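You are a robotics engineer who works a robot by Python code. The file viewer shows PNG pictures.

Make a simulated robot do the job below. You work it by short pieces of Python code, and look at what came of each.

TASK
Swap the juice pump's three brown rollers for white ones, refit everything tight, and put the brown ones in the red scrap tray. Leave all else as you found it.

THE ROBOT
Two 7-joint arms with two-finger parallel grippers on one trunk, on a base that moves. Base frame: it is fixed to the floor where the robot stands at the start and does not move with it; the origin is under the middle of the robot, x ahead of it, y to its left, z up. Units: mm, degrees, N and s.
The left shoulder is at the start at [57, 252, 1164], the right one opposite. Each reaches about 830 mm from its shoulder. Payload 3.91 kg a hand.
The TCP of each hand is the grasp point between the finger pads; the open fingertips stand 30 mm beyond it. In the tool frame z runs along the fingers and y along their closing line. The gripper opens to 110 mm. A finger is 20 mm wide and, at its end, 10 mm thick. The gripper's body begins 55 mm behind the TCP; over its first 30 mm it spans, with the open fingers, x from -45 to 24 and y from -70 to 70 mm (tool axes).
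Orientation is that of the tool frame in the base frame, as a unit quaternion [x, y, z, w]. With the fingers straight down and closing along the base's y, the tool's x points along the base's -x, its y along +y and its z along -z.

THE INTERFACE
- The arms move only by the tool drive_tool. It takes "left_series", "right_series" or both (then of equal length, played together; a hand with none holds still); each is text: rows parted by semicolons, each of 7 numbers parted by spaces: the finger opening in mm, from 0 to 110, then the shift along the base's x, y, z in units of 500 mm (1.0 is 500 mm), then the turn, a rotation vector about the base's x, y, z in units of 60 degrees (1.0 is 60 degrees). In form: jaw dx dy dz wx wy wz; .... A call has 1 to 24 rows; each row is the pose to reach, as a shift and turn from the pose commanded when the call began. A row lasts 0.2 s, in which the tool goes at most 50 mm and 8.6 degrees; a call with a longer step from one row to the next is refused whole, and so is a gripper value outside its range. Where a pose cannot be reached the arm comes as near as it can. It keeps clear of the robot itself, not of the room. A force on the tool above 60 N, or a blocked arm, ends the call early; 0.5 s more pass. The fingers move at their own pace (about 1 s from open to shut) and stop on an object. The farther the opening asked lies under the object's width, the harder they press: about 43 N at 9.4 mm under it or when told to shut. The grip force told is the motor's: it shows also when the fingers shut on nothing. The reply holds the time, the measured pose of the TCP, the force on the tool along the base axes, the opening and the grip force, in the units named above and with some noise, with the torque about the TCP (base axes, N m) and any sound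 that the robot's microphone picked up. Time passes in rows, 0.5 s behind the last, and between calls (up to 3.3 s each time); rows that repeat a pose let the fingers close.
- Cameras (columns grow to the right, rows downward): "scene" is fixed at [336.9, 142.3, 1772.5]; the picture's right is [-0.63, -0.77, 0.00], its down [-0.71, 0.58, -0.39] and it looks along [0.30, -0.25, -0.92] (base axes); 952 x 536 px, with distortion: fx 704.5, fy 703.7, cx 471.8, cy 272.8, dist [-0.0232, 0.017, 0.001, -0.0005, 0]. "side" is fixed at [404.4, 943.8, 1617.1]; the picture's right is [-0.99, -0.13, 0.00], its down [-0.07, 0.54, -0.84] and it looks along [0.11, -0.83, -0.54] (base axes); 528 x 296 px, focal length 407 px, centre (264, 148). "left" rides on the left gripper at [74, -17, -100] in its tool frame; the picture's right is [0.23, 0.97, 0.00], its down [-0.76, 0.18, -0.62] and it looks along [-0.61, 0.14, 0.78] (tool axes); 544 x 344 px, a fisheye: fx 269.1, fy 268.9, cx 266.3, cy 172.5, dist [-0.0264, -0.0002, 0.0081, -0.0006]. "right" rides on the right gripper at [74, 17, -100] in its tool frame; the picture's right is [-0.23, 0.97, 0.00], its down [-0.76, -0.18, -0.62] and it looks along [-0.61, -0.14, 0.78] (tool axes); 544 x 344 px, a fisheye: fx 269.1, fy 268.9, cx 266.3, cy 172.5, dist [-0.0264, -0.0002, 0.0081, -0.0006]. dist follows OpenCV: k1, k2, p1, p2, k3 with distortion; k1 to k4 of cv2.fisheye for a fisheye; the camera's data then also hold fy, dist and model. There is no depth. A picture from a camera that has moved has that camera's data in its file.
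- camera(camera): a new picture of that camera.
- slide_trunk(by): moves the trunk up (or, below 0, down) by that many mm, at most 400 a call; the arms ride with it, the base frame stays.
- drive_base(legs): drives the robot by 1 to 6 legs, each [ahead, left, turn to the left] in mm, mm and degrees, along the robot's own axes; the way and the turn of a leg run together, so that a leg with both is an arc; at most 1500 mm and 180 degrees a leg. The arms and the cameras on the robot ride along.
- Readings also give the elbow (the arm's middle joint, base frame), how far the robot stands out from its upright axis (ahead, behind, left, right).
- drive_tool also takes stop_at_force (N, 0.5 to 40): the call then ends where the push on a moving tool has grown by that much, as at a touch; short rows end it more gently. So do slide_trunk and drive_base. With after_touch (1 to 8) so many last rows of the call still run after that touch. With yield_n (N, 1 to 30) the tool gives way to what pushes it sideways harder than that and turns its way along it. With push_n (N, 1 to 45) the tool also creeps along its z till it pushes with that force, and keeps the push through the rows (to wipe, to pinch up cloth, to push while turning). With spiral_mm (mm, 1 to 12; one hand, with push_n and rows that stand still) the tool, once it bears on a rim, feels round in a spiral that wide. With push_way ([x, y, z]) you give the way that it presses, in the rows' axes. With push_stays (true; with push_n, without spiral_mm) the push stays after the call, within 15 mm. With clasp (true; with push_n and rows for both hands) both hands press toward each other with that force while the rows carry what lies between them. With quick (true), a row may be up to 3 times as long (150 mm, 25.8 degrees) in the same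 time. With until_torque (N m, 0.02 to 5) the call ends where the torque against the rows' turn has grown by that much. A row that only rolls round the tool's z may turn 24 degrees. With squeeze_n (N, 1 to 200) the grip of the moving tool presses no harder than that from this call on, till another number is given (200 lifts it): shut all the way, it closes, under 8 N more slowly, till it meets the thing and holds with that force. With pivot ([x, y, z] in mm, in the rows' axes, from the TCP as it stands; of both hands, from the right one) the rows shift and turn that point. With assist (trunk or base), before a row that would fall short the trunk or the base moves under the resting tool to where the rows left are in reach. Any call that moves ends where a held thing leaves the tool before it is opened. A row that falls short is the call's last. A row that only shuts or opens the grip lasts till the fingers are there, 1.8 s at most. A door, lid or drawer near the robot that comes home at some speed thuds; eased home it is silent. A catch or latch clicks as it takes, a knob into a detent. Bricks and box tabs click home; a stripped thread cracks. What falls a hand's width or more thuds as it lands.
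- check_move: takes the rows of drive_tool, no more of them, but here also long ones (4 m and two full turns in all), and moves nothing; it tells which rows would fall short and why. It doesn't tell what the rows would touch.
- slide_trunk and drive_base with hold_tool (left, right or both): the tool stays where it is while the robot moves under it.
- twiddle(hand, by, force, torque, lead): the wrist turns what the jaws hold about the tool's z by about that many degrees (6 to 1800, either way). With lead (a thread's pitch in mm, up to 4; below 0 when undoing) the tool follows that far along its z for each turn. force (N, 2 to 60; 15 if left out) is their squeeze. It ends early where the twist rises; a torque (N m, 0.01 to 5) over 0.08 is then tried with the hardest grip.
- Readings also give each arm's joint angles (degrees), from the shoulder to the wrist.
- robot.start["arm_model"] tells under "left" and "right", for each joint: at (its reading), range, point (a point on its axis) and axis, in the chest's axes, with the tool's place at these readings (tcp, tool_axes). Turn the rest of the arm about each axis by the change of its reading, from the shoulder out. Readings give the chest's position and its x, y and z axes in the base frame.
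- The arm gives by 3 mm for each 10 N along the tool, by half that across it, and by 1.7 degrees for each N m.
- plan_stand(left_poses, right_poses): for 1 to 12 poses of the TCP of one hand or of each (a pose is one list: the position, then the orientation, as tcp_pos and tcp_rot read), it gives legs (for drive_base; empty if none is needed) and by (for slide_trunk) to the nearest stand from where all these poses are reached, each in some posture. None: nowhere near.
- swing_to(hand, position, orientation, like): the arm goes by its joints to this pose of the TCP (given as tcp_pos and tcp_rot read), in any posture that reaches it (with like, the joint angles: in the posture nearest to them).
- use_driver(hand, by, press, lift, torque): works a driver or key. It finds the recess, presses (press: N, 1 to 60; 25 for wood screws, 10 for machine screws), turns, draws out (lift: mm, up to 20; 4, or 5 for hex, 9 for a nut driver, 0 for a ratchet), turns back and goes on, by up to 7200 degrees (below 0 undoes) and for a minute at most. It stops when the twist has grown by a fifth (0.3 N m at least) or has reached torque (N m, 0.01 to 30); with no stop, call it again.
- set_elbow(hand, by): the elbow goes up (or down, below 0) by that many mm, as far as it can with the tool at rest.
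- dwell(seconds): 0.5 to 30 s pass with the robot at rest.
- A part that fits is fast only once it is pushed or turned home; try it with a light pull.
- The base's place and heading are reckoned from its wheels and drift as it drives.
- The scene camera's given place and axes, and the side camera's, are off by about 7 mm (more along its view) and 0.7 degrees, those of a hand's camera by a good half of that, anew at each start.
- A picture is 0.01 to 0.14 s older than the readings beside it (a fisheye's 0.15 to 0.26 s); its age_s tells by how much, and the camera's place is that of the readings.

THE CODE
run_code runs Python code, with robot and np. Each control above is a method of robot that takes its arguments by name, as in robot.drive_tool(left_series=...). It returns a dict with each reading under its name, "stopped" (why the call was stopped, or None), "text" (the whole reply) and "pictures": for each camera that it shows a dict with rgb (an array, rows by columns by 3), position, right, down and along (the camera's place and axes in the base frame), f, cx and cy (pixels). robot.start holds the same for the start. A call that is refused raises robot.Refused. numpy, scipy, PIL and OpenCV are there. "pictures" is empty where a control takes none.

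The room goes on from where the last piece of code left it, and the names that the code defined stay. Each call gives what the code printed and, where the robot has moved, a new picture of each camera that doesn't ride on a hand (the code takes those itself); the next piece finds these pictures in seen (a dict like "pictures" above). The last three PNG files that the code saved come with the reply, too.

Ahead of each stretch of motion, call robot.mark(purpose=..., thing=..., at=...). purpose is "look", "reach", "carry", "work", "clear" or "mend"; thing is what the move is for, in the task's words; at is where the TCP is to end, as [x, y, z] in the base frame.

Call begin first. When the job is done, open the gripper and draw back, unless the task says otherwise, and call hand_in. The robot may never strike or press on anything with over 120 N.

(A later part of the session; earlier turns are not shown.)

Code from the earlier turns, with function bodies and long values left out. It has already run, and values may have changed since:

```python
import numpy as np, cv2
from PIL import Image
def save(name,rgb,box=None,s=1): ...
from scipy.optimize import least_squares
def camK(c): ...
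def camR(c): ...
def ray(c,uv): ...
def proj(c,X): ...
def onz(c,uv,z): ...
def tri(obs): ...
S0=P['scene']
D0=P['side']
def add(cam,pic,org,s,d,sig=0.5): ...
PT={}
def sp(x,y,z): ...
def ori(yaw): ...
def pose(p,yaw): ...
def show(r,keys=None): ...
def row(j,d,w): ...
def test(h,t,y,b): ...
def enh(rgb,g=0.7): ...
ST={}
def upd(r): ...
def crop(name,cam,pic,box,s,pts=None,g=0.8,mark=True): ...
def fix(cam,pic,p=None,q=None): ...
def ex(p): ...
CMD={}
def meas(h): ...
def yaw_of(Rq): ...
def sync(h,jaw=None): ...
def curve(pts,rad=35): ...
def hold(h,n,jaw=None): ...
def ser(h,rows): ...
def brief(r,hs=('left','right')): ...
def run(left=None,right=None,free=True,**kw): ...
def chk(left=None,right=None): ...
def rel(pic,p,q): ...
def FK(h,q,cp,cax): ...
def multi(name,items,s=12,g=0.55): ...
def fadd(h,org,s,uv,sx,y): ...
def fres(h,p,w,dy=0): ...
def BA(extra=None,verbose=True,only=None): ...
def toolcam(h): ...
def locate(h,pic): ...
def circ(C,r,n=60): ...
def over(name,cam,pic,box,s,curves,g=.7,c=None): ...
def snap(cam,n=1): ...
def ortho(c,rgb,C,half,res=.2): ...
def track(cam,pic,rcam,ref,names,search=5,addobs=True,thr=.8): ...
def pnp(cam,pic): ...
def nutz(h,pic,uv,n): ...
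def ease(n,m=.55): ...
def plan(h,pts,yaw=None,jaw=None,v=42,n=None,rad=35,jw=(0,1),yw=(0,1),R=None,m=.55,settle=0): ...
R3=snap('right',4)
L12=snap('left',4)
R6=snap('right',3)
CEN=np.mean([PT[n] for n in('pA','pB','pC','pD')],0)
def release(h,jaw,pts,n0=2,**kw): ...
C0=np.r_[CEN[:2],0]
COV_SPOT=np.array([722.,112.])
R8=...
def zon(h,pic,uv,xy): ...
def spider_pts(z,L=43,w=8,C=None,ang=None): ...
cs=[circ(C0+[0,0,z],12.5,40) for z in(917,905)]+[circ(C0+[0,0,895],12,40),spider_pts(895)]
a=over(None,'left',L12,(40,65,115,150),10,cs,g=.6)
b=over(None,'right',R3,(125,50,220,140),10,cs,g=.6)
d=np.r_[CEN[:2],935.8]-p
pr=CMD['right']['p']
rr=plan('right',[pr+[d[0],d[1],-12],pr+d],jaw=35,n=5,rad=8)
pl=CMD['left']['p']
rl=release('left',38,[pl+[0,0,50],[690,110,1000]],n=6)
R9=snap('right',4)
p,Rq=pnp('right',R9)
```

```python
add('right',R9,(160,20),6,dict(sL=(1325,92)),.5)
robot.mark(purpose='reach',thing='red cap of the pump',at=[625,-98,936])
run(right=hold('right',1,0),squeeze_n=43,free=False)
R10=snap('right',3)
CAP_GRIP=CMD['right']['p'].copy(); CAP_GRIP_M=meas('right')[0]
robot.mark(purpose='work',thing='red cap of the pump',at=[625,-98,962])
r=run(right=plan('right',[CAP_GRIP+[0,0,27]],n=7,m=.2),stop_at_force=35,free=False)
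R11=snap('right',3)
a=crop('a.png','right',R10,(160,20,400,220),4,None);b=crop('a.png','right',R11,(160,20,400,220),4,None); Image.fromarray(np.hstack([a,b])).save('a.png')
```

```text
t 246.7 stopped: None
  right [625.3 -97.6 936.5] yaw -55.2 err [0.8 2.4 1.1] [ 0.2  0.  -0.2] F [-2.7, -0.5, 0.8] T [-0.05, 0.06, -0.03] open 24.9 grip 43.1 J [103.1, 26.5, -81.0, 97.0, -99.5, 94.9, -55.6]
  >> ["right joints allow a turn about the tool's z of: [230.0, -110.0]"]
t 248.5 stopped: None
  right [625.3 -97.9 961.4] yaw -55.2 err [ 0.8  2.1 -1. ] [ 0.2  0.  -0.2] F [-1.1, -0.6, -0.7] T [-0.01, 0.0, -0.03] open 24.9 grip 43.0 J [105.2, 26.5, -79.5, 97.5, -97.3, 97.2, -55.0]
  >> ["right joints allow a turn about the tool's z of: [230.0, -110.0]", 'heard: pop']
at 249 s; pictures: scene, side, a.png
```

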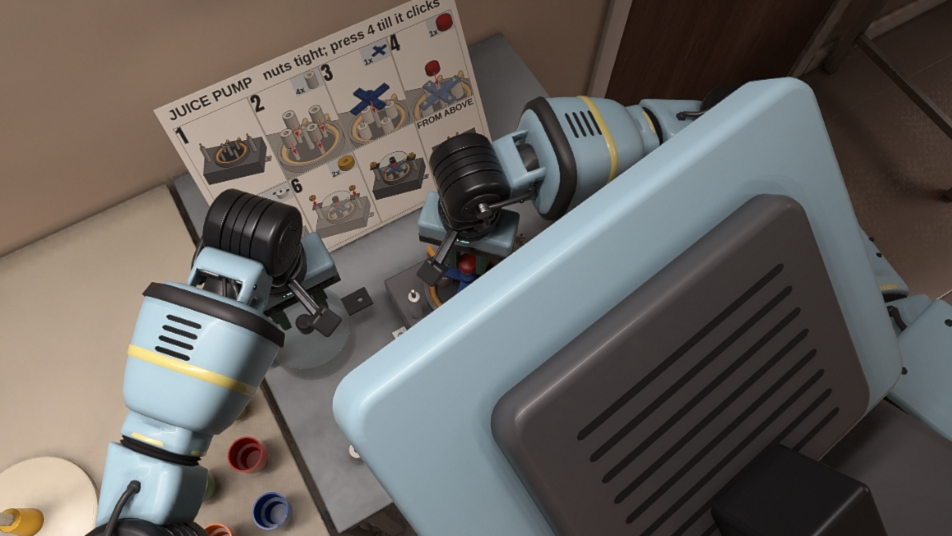

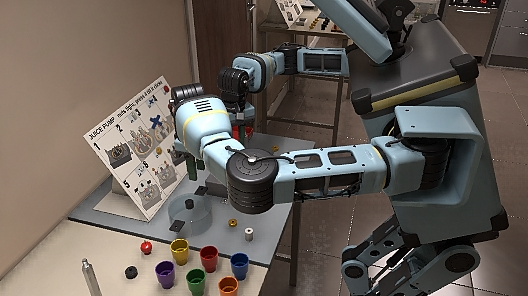

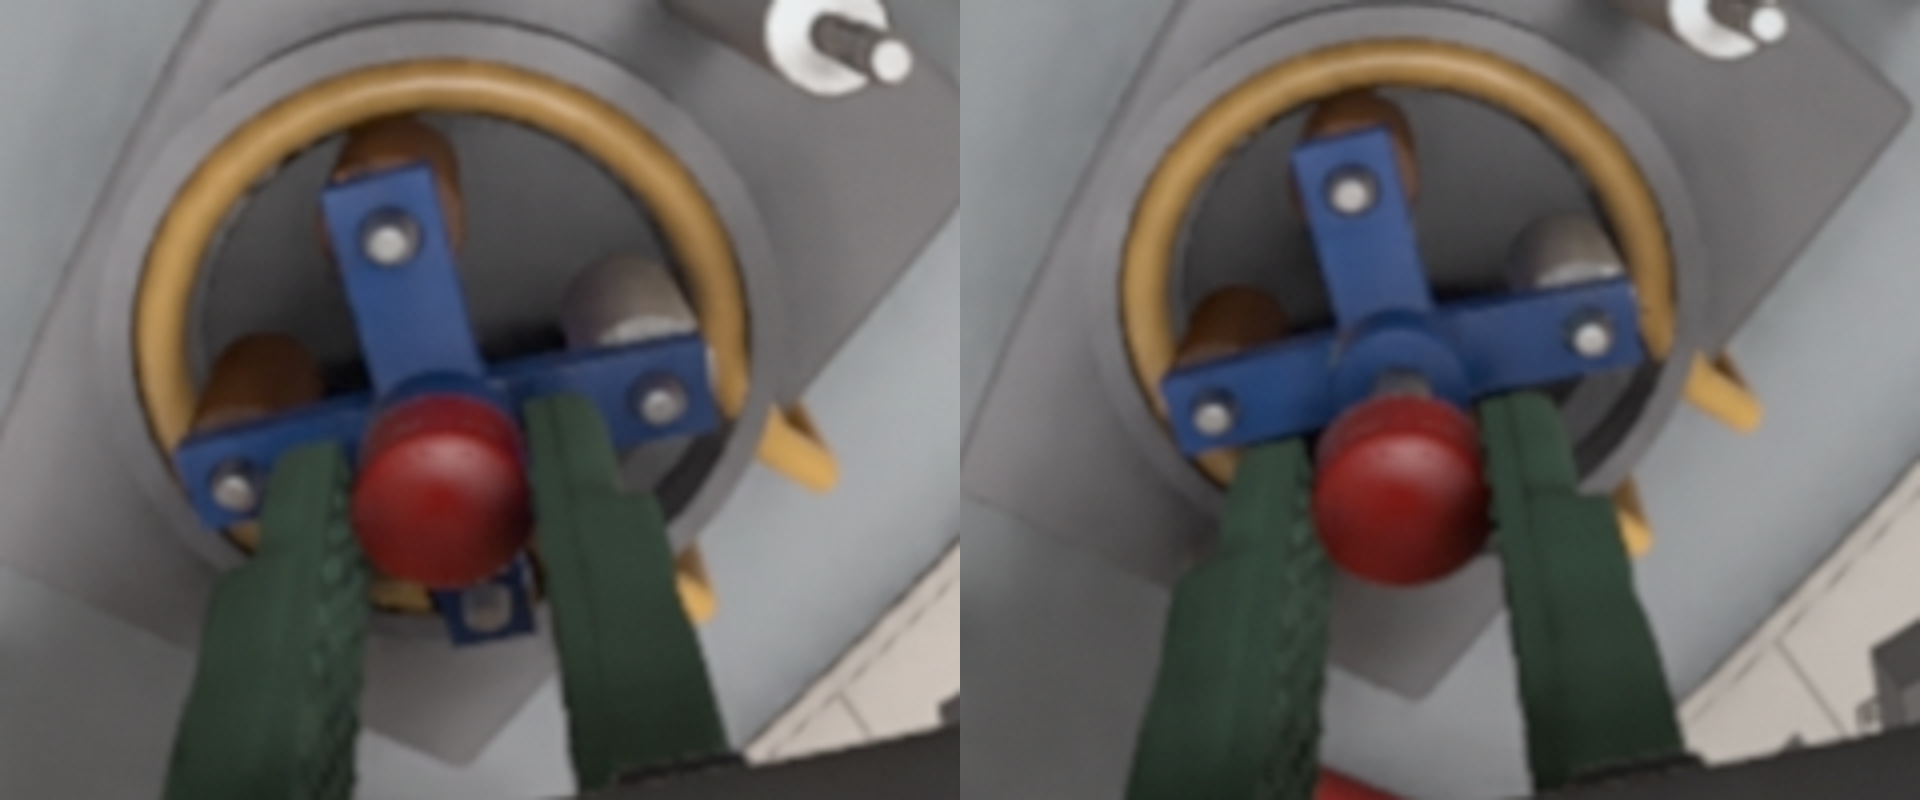

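```python
CAP_SPOT=np.array([468.,-300.]); pr=CMD['right']['p']
rr=plan('right',[np.r_[pr[:2],1010],np.r_[CAP_SPOT,980],np.r_[CAP_SPOT,838]],n=15,rad=45)
rl=hold('left',4)+plan('left',[np.r_[CEN[:2],1005],np.r_[CEN[:2],958]],yaw=-10,jaw=38,n=10,rad=30)
if chk(left=rl,right=rr):
    robot.mark(purpose='carry',thing='red cap of the pump',at=[468,-300,832])
    run(left=rl,right=rr,free=False); print(ST['left_elbow'],ST['right_elbow'])
    pr=CMD['right']['p']
    run(right=plan('right',[pr-[0,0,12]],n=5,m=0),stop_at_force=3)
    R12=snap('right',3); L18=snap('left',4)
    crop('a.png','left',L18,(60,0,460,230),4,PT)
    crop('b.png','right',R12,(0,0,544,344),2,PT)
```

```text
check: every row is in reach
t 251.9 stopped: None
  left [624.7 -99.5 957.9] yaw -10.2 err [-0.1 -1.5 -0.1] [-0.2 -0.2 -0.2] F [-0.3, 0.3, -0.1] T [0.01, -0.02, 0.0] open 38.1 grip 0.1 J [107.9, -6.0, -83.7, 68.5, 81.5, -93.9, 63.6]
  right [ 470.2 -297.6  837.8] yaw -55.0 err [ 2.2  2.4 -0.2] [ 0.2  0.  -0. ] F [-0.1, -0.1, 0.1] T [-0.01, 0.0, -0.02] open 24.9 grip 43.3 J [84.6, 69.4, -85.1, 131.1, -112.8, 79.7, -61.7]
  >> ["left joints allow a turn about the tool's z of: [230.0, -110.0]", "right joints allow a turn about the tool's z of: [240.0, -110.0]"]
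[508.9, 188.1, 1129.7] [309.9, -558.3, 1092.7]
t 253.6 stopped: stopped in row 5 (right hand): the force on the tool changed by as much as was asked; the commanded pose now lies on the row's line, as far along as the tool got
  right [ 468.9 -297.7  830.4] yaw -55.2 err [0.9 2.3 4.4] [ 0.3  0.1 -0.2] F [0.3, 0.5, -0.1] T [0.03, -0.01, 0.02] open 24.9 grip 43.0 J [83.5, 69.2, -85.5, 130.6, -114.0, 78.8, -61.6]
  >> ["right joints allow a turn about the tool's z of: [240.0, -110.0]", "stopped in row 5 (right hand): the force on the tool changed by as much as was asked; the commanded pose now lies on the row's line, as far along as the tool got"]
at 254 s; pictures: scene, side, a.png, b.png
```

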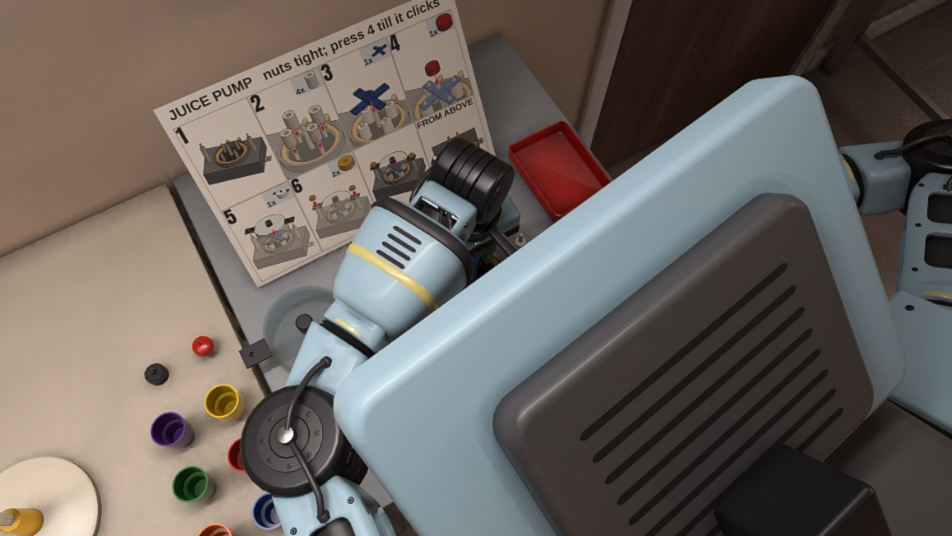

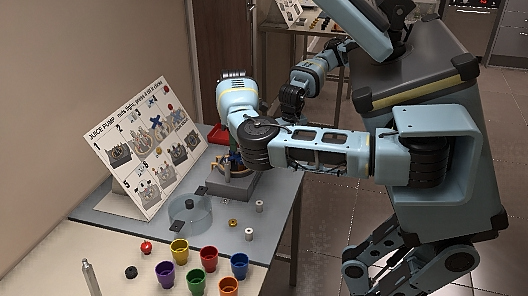

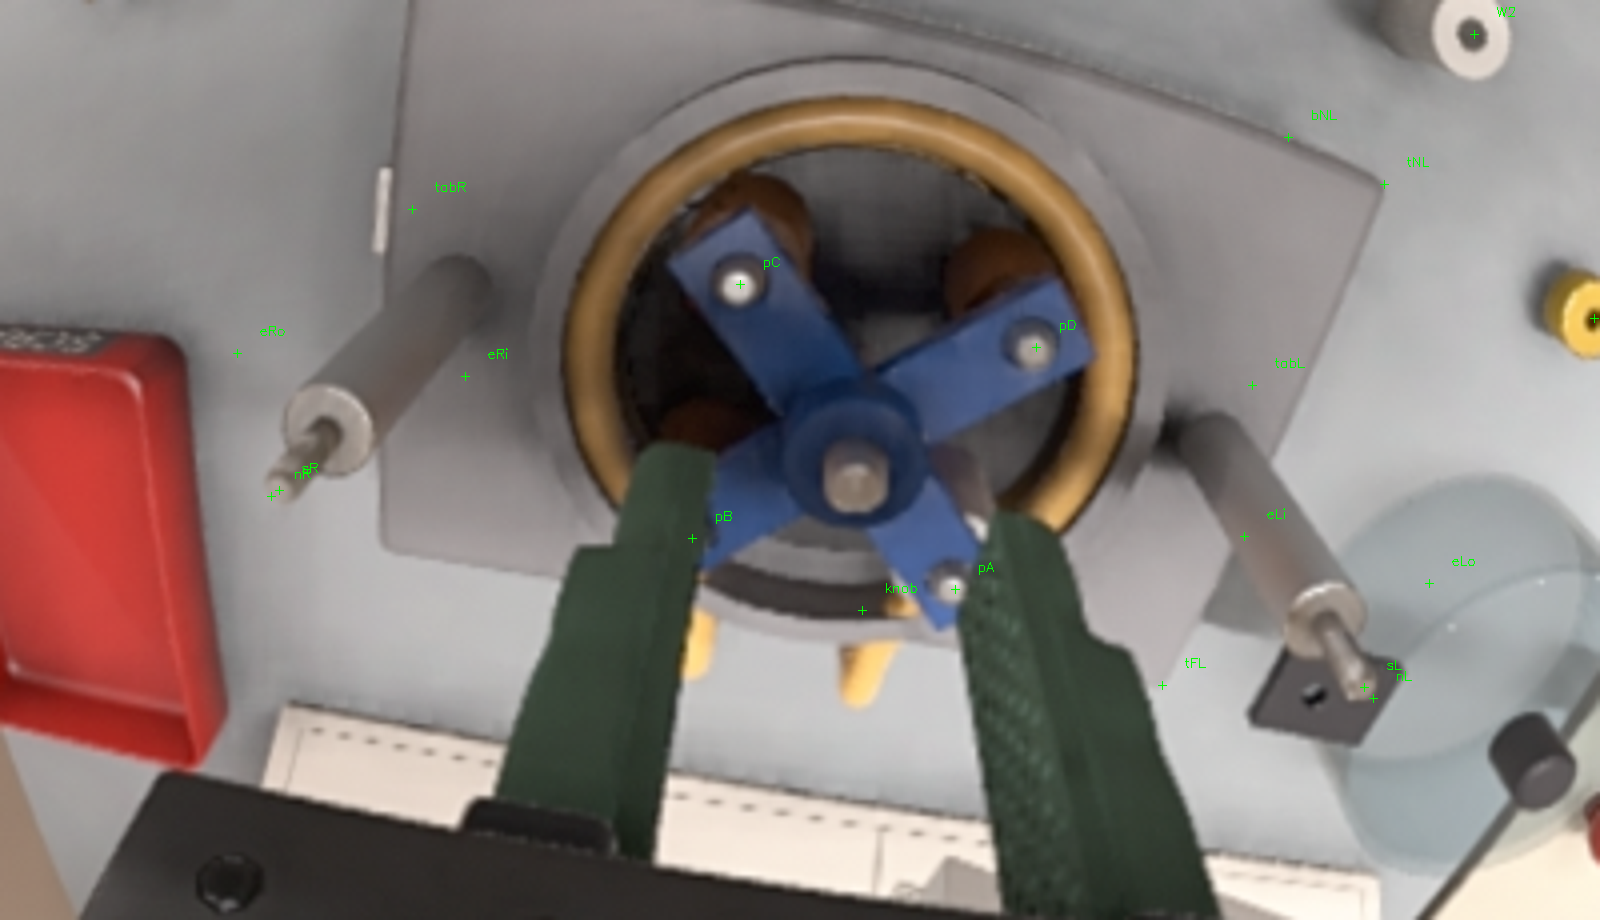

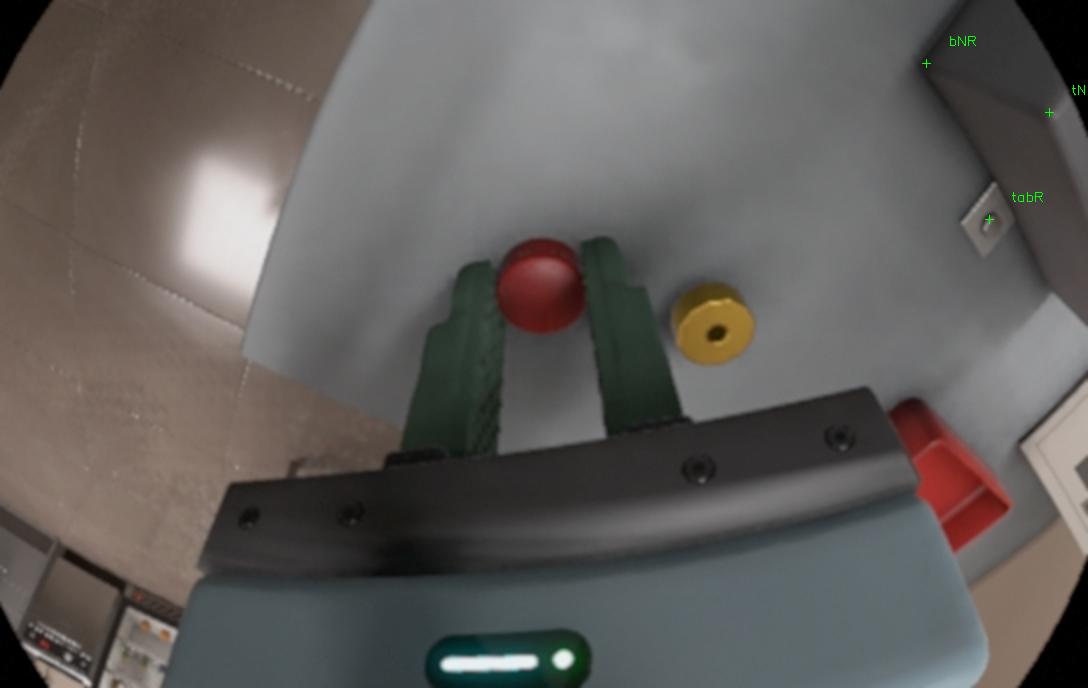

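```python
CAP_SET=meas('right')[0].copy()
add('left',L18,(60,0),4,dict(pC=(737,286),pD=(1033,349),pA=(951,588),W2=(1472,35),sL=(1360,688),sR=(281,492),tNL=(1384,189),nLt=(1594,319)),.45)
p,Rq=pnp('left',L18)
print('spindle',zon('left',L18,np.array([60+857/4-.5,488/4-.5]),CEN),'hub',zon('left',L18,np.array([60+853/4-.5,461/4-.5]),CEN))
d=np.r_[CEN[:2],926.3]-p; pl=CMD['left']['p']; print(d)
rl=plan('left',[pl+[d[0],d[1],-12],pl+d],yaw=-9.8,jaw=33,n=5,rad=8)
pr=CMD['right']['p']
rr=release('right',36,[pr+[0,0,70],[525,-290,990]],n=7)
robot.mark(purpose='reach',thing='blue cross over the rollers',at=[625,-98,926])
run(left=rl,right=rr,free=False)
L19=snap('left',4)
track('left',L19,'left',L18,['pC','pD','pA','sR']); p,Rq=pnp('left',L19); print('hub-tool',(np.r_[CEN[:2],904]-p).round(1))
over('a.png','left',L19,(160,20,400,220),6,[circ(C0+[0,0,z],12,40) for z in(904,894)]+[spider_pts(894,42)],g=.6);
```

```text
pnp n=8 tool [ 623.8 -100.1  959. ] yaw -10.27 [ 0.0058 -0.0042 -1.    ] rms 0.31 reading [624.6 -99.5 958.2]
spindle (array([912.15]), array([-0.22,  0.01])) hub (array([902.83]), array([ 0.48, -0.02]))
[  1.02865228   2.08362801 -32.69386586]
t 255.7 stopped: None
  left [624.2 -97.9 926. ] yaw -10.1 err [-1.7 -2.   0.7] [-0.2 -0.2 -0.3] F [1.1, -0.1, 0.7] T [0.0, -0.04, 0.0] open 33.0 grip 0.1 J [105.0, -5.5, -85.2, 68.6, 79.2, -91.7, 63.4]
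  right [ 527.1 -290.2  992.7] yaw -55.2 err [ 2.1 -0.2  2.7] [0. 0. 0.] F [0.2, 0.0, 0.1] T [0.01, -0.01, 0.02] open 35.6 grip 0.0 J [102.7, 64.4, -72.7, 125.7, -89.9, 98.3, -64.3]
  >> ["left joints allow a turn about the tool's z of: [230.0, -110.0]", "right joints allow a turn about the tool's z of: [230.0, -100.0]"]
track {'pC': ([0.8, 0.0], 0.93), 'pD': ([0.6, -0.2], 0.93), 'pA': ([1.2, -1.2], 0.79), 'sR': ([-3.4, 5.0], 0.51)}
pnp n=2 tool [623.6 -97.3 926.7] yaw -10.16 [ 0.0063 -0.0017 -1.    ] rms 0.14 reading [624.2 -97.9 926. ]
hub-tool [  1.3  -0.7 -22.7]
at 256 s; pictures: scene, side, a.png
```

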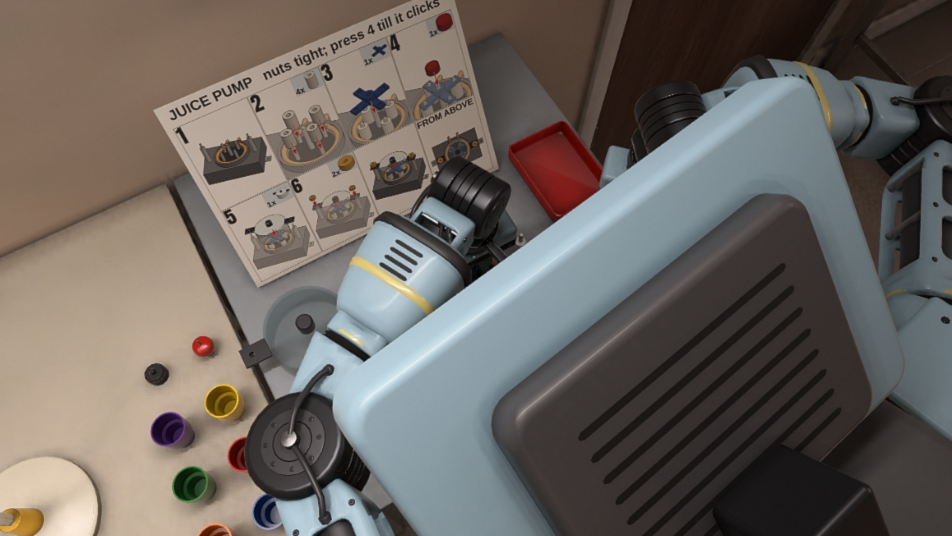

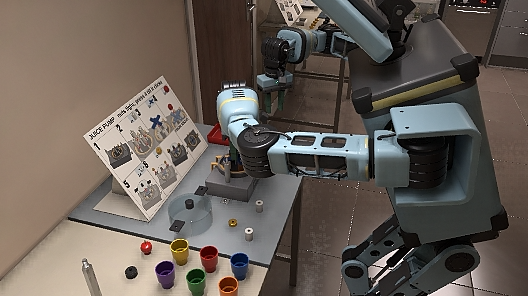

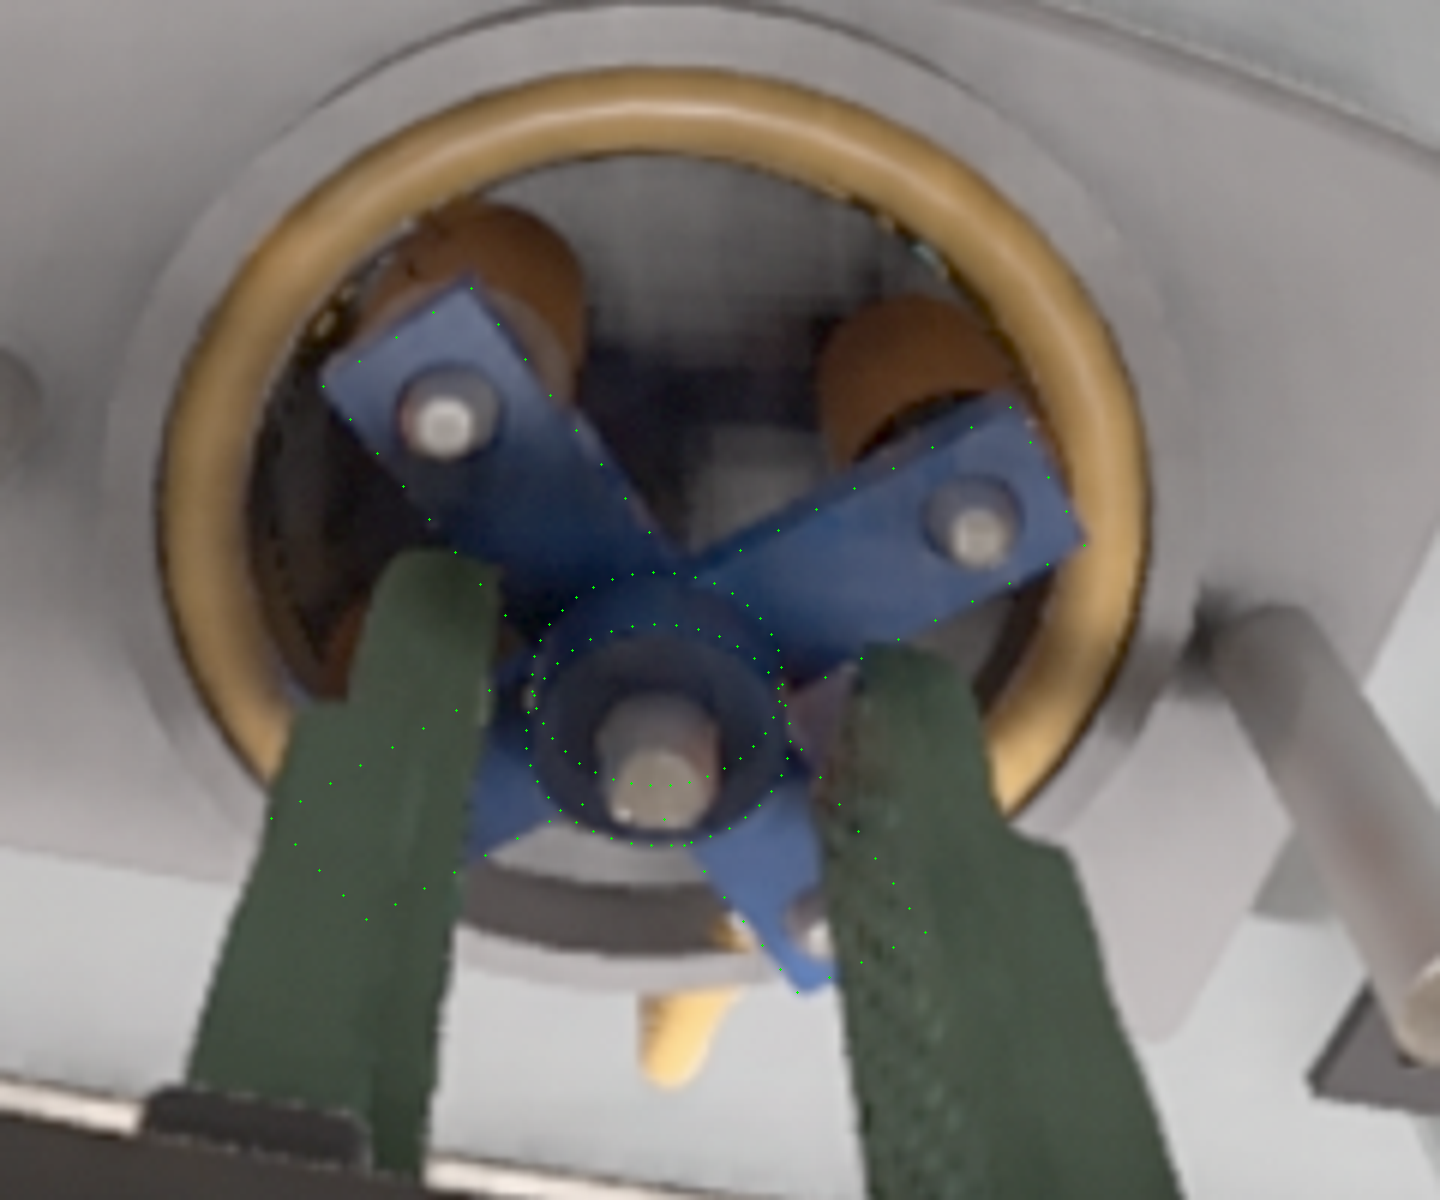

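```python
robot.mark(purpose='reach',thing='blue cross over the rollers',at=[625,-98,926])
run(left=hold('left',1,0),squeeze_n=30,free=False)
L20=snap('left',3)
SP_GRIP=CMD['left']['p'].copy(); SP_R=CMD['left']['R']; SP_GRIP_M=meas('left')
robot.mark(purpose='carry',thing='blue cross over the rollers',at=[625,-98,956])
r=run(left=plan('left',[SP_GRIP+[0,0,30]],n=6,m=.3),stop_at_force=10,free=False)
L21=snap('left',3)
a=crop('a.png','left',L20,(160,20,400,220),4,None);b=crop('a.png','left',L21,(160,20,400,220),4,None); Image.fromarray(np.hstack([a,b])).save('a.png')
```

```text
t 256.5 stopped: None
  left [624.2 -98.  926.1] yaw -10.1 err [-1.7 -2.1  0.8] [-0.2 -0.2 -0.3] F [-0.3, 0.8, -0.4] T [-0.01, 0.01, 0.02] open 22.9 grip 28.9 J [105.0, -5.5, -85.2, 68.6, 79.2, -91.7, 63.3]
  >> ["left joints allow a turn about the tool's z of: [230.0, -110.0]"]
t 258.2 stopped: None
  left [625.6 -99.  958.2] yaw -10.1 err [-0.3 -3.1  2.9] [-0.2 -0.2 -0.3] F [-0.1, 0.9, -0.1] T [0.0, 0.03, 0.0] open 22.9 grip 29.7 J [107.4, -5.8, -82.9, 68.8, 80.6, -94.5, 63.5]
  >> ["left joints allow a turn about the tool's z of: [230.0, -110.0]"]
at 258 s; pictures: scene, side, a.png
```

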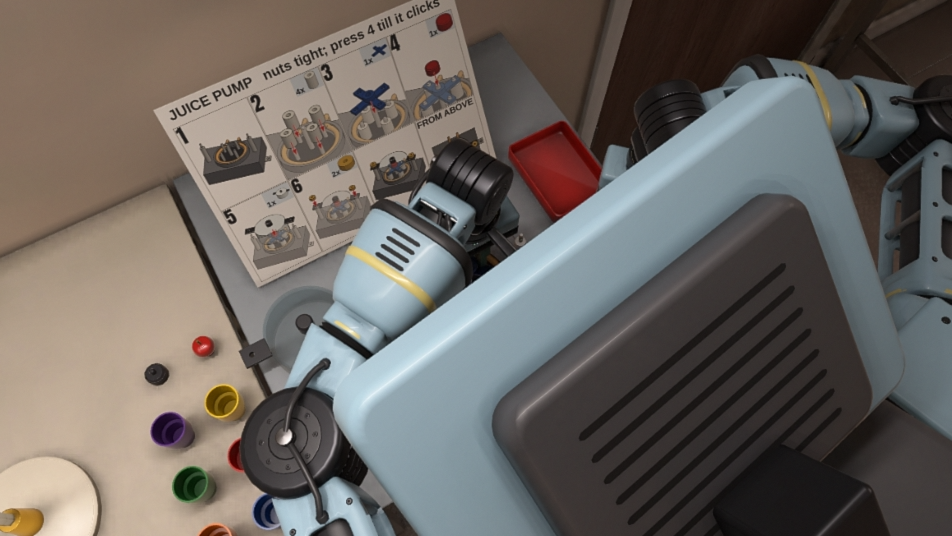

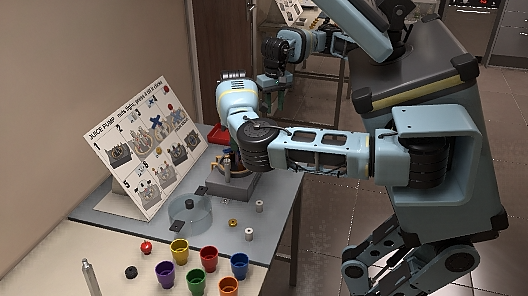

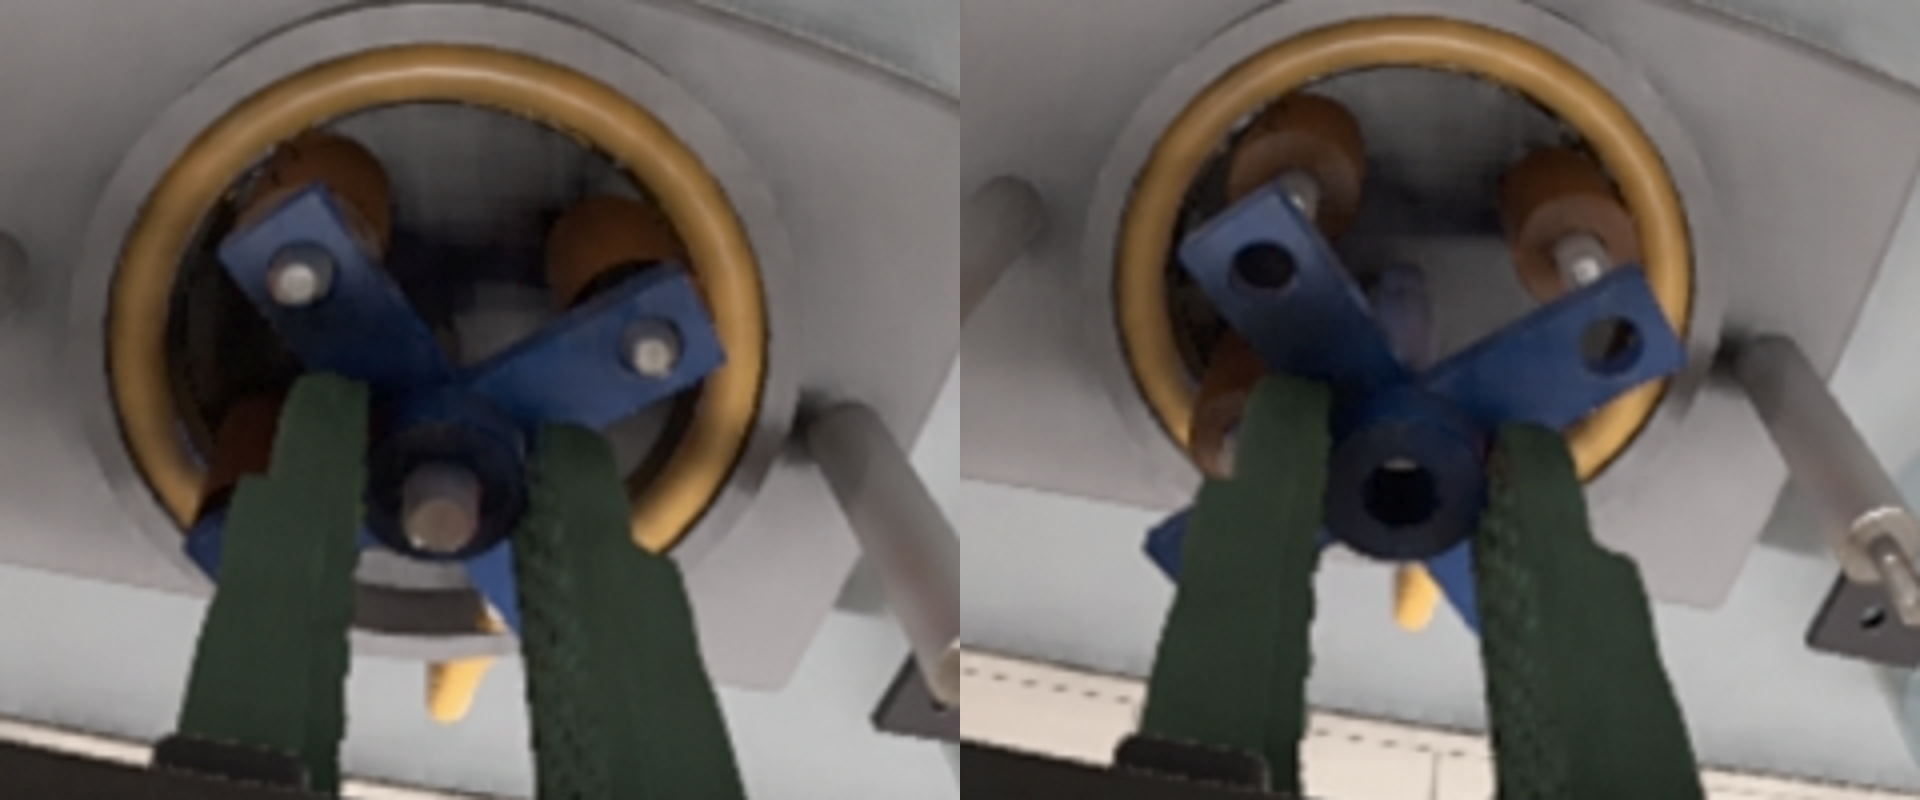

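```python
Sc=fix('scene',S0);Dc=fix('side',D0)
b=onz(Sc,(40,521),815); print('stand base',b)
o,d=ray(Dc,(84,259)); t=least_squares(lambda t:(o+d*t[0])[:2]-b[:2],[500.]).x[0]; print('rod top',o+d*t)
print('cups',[onz(Sc,uv,860).round() for uv in[(222,401),(246,454),(268,510),(170,431)]])
PARK=np.array([655.,335.,1020.])
pl=CMD['left']['p']
rl=plan('left',[np.r_[pl[:2],1020],PARK],n=14,rad=45)
rr=hold('right',5)+plan('right',[np.r_[PT['pB'][:2],1000],np.r_[PT['pB'][:2],945]],yaw=-55,jaw=36,n=9,rad=35,settle=2)
chk(left=rl,right=rr)
for y in(-10,-55):
    r2=plan('right',[[547,156,1000],[547,156,838]],yaw=y,n=10)
    chk(left=rl[1::2]+[rl[-1]]*10,right=hold('right',7)+r2)
```

```text
stand base [737.31094866 528.80903629 815.        ]
rod top [ 747.07673708  537.02641039 1112.64455444]
cups [array([704., 257., 860.]), array([625., 270., 860.]), array([550., 286., 860.]), array([713., 330., 860.])]
check: every row is in reach
check: every row is in reach
check: every row is in reach
at 258 s; pictures: scene, side
```

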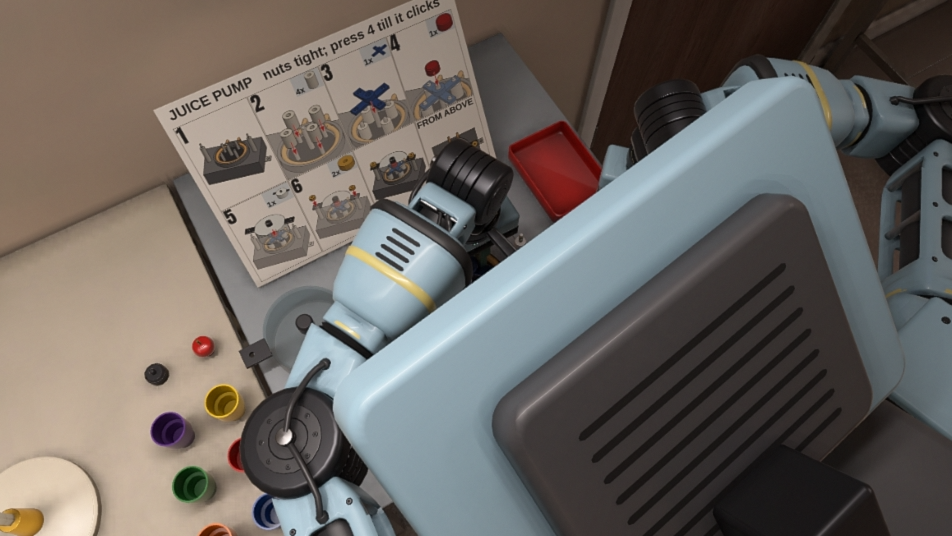

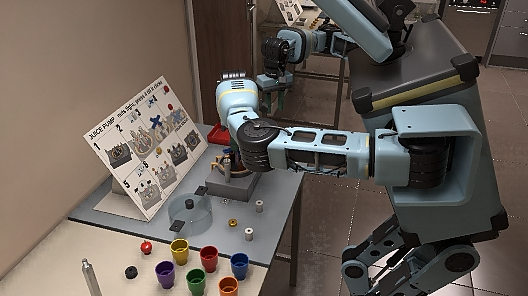

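```python
robot.mark(purpose='reach',thing='first brown roller',at=[644,-126,902])
run(left=rl,right=rr,free=False); print(ST['left_elbow'],ST['right_elbow'])
R13=snap('right',4)
crop('a.png','right',R13,(120,0,420,220),5,PT);
```

```text
t 261.6 stopped: None
  left [ 655.9  333.9 1019.1] yaw -10.1 err [ 0.9 -1.1 -0.9] [-0.2 -0.2 -0.3] F [-0.2, 0.4, -0.3] T [-0.02, -0.02, 0.04] open 22.9 grip 29.1 J [109.3, 54.0, -75.0, 94.1, 87.8, -100.9, 29.3]
  right [ 643.9 -127.7  943.7] yaw -55.2 err [-0.2 -2.  -1.3] [-0.2 -0.2 -0.2] F [0.0, 0.4, 0.5] T [0.04, 0.01, -0.01] open 35.6 grip 0.1 J [102.4, 29.1, -78.7, 94.6, -100.2, 96.4, -60.9]
  >> ["left joints allow a turn about the tool's z of: [200.0, -140.0]", "right joints allow a turn about the tool's z of: [240.0, -110.0]"]
[404.8, 504.3, 1150.6] [483.0, -388.4, 1104.3]
at 262 s; pictures: scene, side, a.png
```

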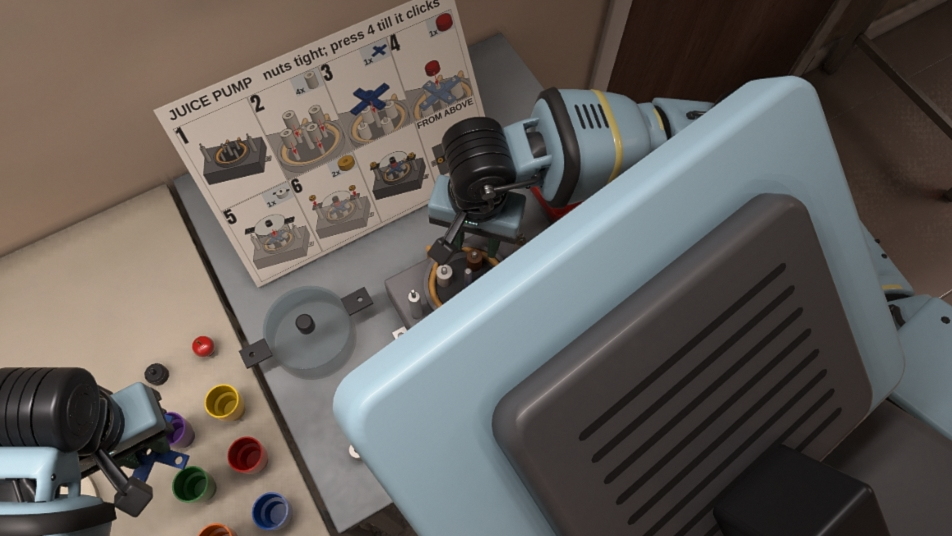

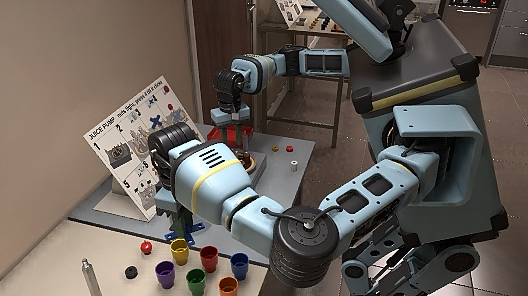

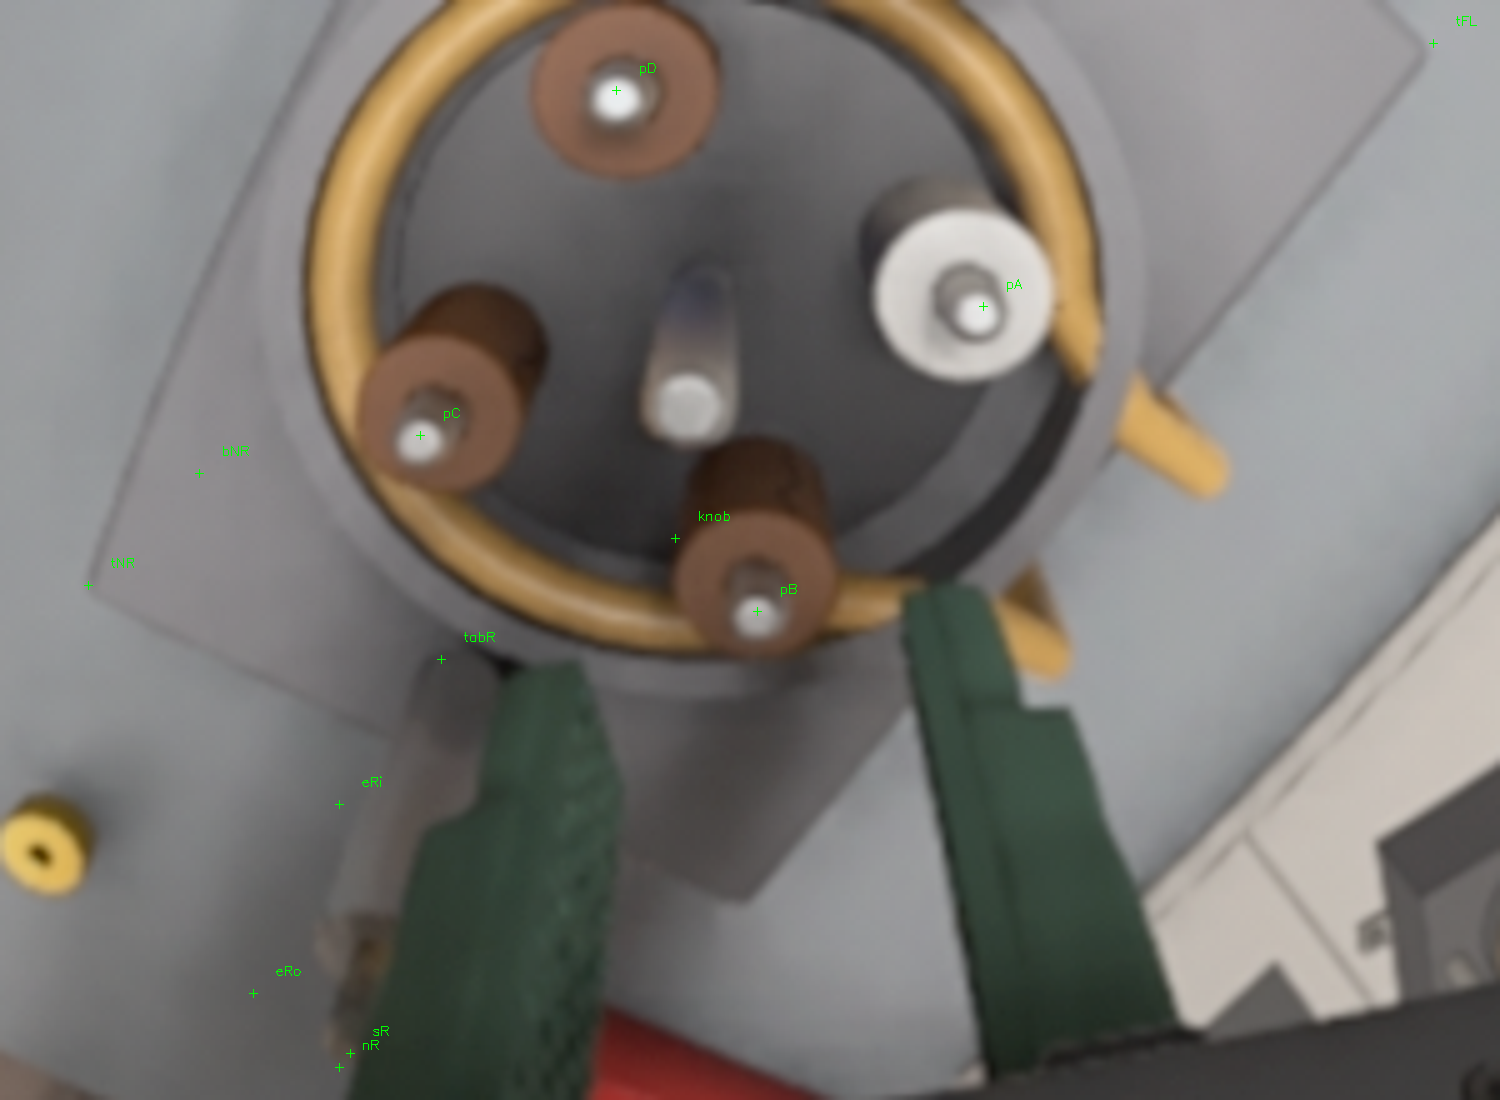

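```python
add('right',R13,(120,0),5,dict(pA=(977,314),pB=(757,617),pC=(419,442),pD=(616,99),spin=(689,407),tNR=(88,591),tFL=(1427,52),nRt=(41,853)),.4)
add('left',L18,(60,0),4,dict(spin=(857,488)),.5)
add('left',L19,(160,20),6,dict(spin=(662,788)),.5)
BA(ex,only=['sL','sR','nLt','nRt','spin','pA','pB','pC','pD','W1','W2','W3'])
CEN=np.mean([PT[n] for n in('pA','pB','pC','pD')],0); C0=np.r_[CEN[:2],0]; print(CEN,[np.linalg.norm(PT[n]-CEN).round(2) for n in('pA','pB','pC','pD')])
for n,uv in dict(pA=(964,293),pB=(756,585),pC=(439,414)).items(): print(n,zon('right',R13,np.array([120+uv[0]/5-.5,uv[1]/5-.5]),PT[n]))
p,Rq=locate('right',R13); print(p,Rq.apply([0,0,1]))
over('a.png','right',R13,(170,0,350,150),8,[circ(np.r_[PT[n][:2],z],11,40) for n in('pA','pB','pC','pD') for z in(885,857)]+[circ(PT[n],3,12) for n in('pA','pB','pC','pD')]);
```

```text
scene [ 0.56 -0.88 -8.96  0.14  0.55  0.29] [3.03 3.06 2.49 0.18 0.18 0.13]
side [ 0.48  0.37 -1.78 -0.2  -0.06  0.12] [3.47 3.52 4.44 0.16 0.16 0.23]
left [-2.41 -2.   -2.24 -0.43 -0.03  0.23] [0.26 0.3  0.34 0.11 0.09 0.08]
right [-2.74 -2.34 -7.89  0.    0.   -0.15] [0.29 0.32 0.43 0.1  0.09 0.08]
W1 [ 445.8 -178.   828. ] [0.5 0.5 0.6]
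W2 [535.1  39.4 828. ] [0.4 0.4 0.6]
pA [652.7 -78.6 897.2] [0.3 0.3 0.5]
pB [ 644.3 -125.8  897.2] [0.4 0.3 0.5]
pC [ 597.3 -117.8  897.2] [0.3 0.3 0.5]
pD [605.3 -70.5 897.1] [0.3 0.3 0.5]
W3 [547.3 156.6 827.9] [0.5 0.6 0.7]
nLt [600.6 112.  813.1] [0.6 0.9 1.2]
sL [639.1 -17.7 938.5] [0.4 0.3 0.6]
sR [ 612.7 -179.7  936.9] [1.9 2.1 3.6]
nRt [ 520.2 -291.4  809.2] [3.  8.8 8.8]
spin [625.  -97.8 911.2] [0.4 0.3 0.7]
big [('left', 'tNL', [-1.6, 0.0]), ('left', 'W1', [1.4, 1.4])]
[624.92232421 -98.1639421  897.15115261] [np.float64(33.98), np.float64(33.74), np.float64(33.86), np.float64(33.86)]
pA (array([886.93]), array([ 0., -0.]))
pB (array([888.36]), array([-0.27,  0.01]))
pC (array([886.49]), array([-0.39, -0.23]))
[ 644.4857802  -126.92509424  944.38482893] [ 0.00303814 -0.00287203 -0.99999126]
at 262 s; pictures: a.png
```

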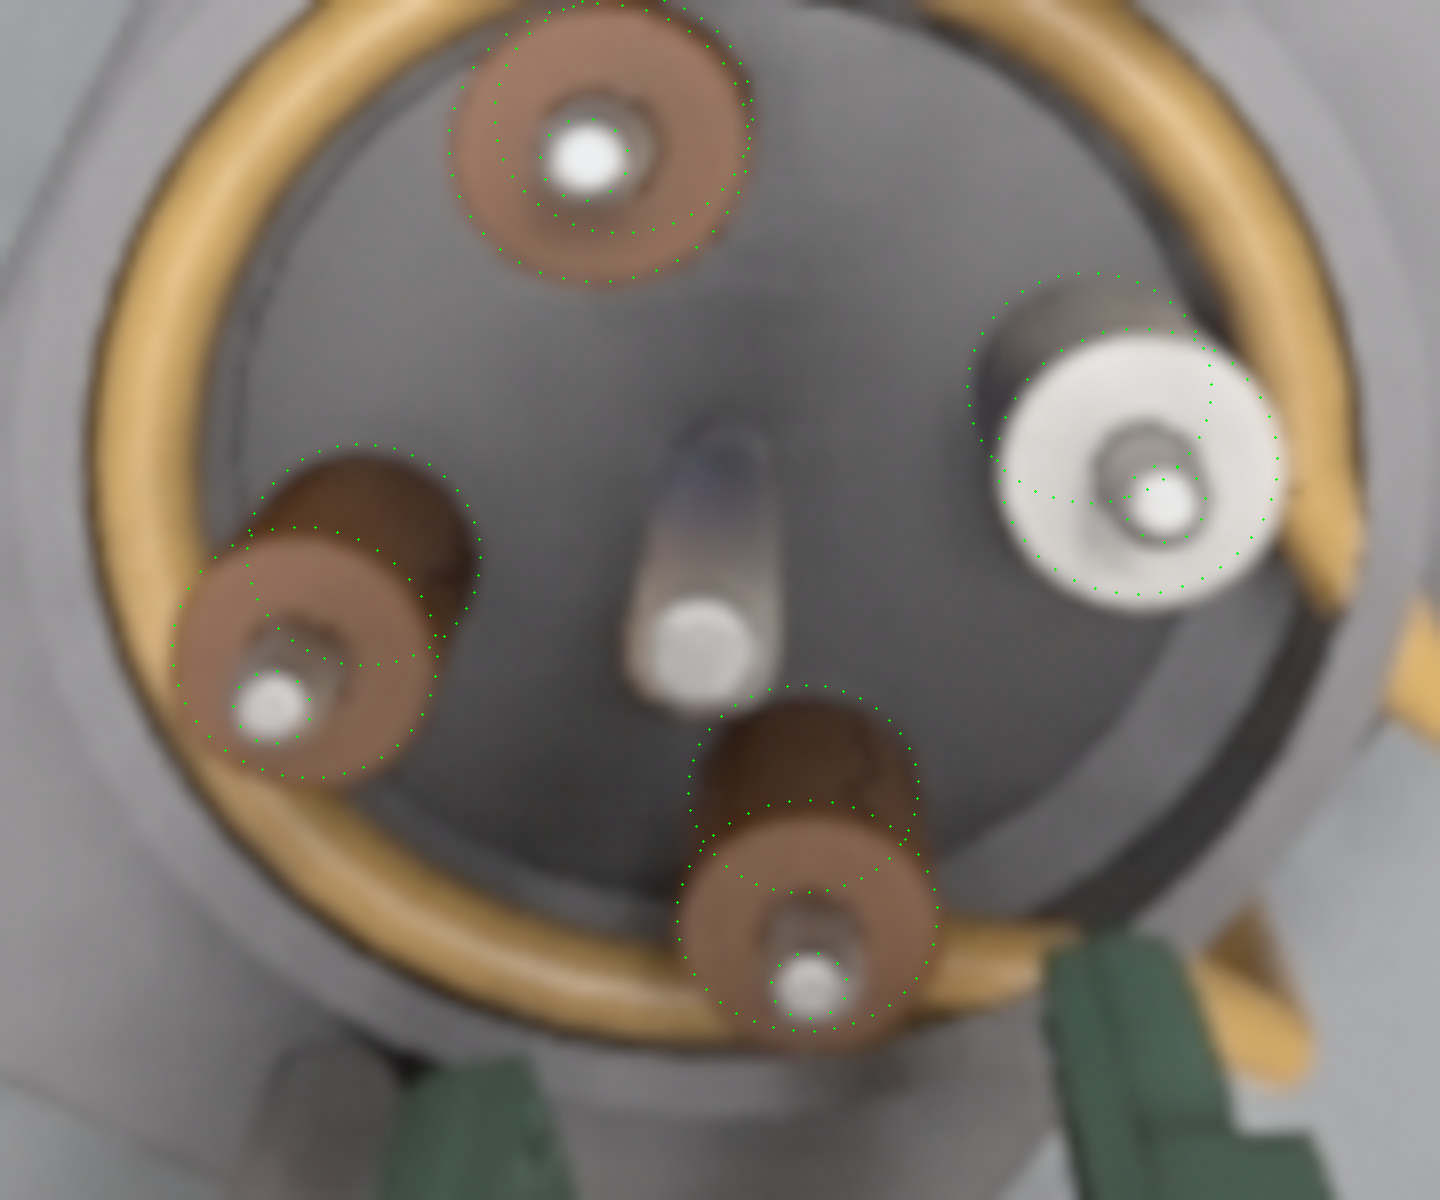

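```python
c=fix('right',R6); Sc=fix('scene',S0)
tr=[tri([(c,(a[0]/3-.5,a[1]/3-.5)),(Sc,b)]) for a,b in [((247,103),(615,187)),((497,203),(555,220)),((385,492),(510,149)),((197,397),(565,121))]]
print(tr); TRAY=np.mean([t[0] for t in tr],0); print(TRAY)
def shift_to(h,pic,tgt):
    p,Rq=locate(h,pic); return np.array(tgt)-p
d=shift_to('right',R13,np.r_[PT['pB'][:2],902]); pr=CMD['right']['p']; print(d)
robot.mark(purpose='reach',thing='first brown roller',at=[644,-126,902])
run(right=plan('right',[pr+[d[0],d[1],-14],pr+d],jaw=31,n=5,rad=8),free=False)
run(right=hold('right',1,0),squeeze_n=20,free=False)
R14=snap('right',3)
GB=CMD['right']['p'].copy()
robot.mark(purpose='carry',thing='first brown roller',at=[735,-354,846])
run(right=plan('right',[GB+[0,0,44]],n=5,m=.3),stop_at_force=10,free=False)
R15=snap('right',3)
a=crop('a.png','right',R14,(160,0,400,220),4,None);b=crop('a.png','right',R15,(160,0,400,220),4,None); Image.fromarray(np.hstack([a,b])).save('a.png')
```

```text
[(array([ 616. , -382.9,  837.7]), [3.3, 3.3]), (array([ 636.2, -281.2,  823.5]), [2.4, 2.4]), (array([ 769.6, -305.8,  835.1]), [0.6, 0.6]), (array([ 753.6, -407.7,  835.1]), [1.3, 1.3])]
[ 693.85 -344.4   832.85]
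[ -0.15190002   1.16131334 -42.38482893]
t 263.0 stopped: None
  right [ 644.2 -124.1  900.8] yaw -54.8 err [ 0.2  0.4 -1.8] [-0.3 -0.1  0.2] F [0.8, 0.2, 0.5] T [-0.05, 0.01, 0.0] open 31.4 grip 0.0 J [98.8, 28.5, -80.8, 93.4, -103.7, 92.6, -61.8]
  >> ["right joints allow a turn about the tool's z of: [240.0, -110.0]"]
t 264.2 stopped: None
  right [ 644.1 -124.5  900.5] yaw -54.9 err [ 0.1  0.  -2.1] [-0.3 -0.1  0.1] F [0.8, 0.1, 0.4] T [0.01, -0.01, -0.02] open 21.3 grip 17.0 J [98.8, 28.5, -80.8, 93.5, -103.7, 92.5, -61.7]
  >> ["right joints allow a turn about the tool's z of: [240.0, -110.0]"]
t 266.3 stopped: None
  right [ 643.4 -123.6  945.9] yaw -54.9 err [-0.6  0.9 -0.7] [-0.3 -0.3  0.1] F [0.4, -0.1, -0.3] T [0.0, -0.01, 0.04] open 21.3 grip 17.1 J [102.9, 28.6, -79.4, 94.4, -99.7, 96.0, -60.7]
  >> ["right joints allow a turn about the tool's z of: [240.0, -110.0]"]
at 266 s; pictures: scene, side, a.png
```

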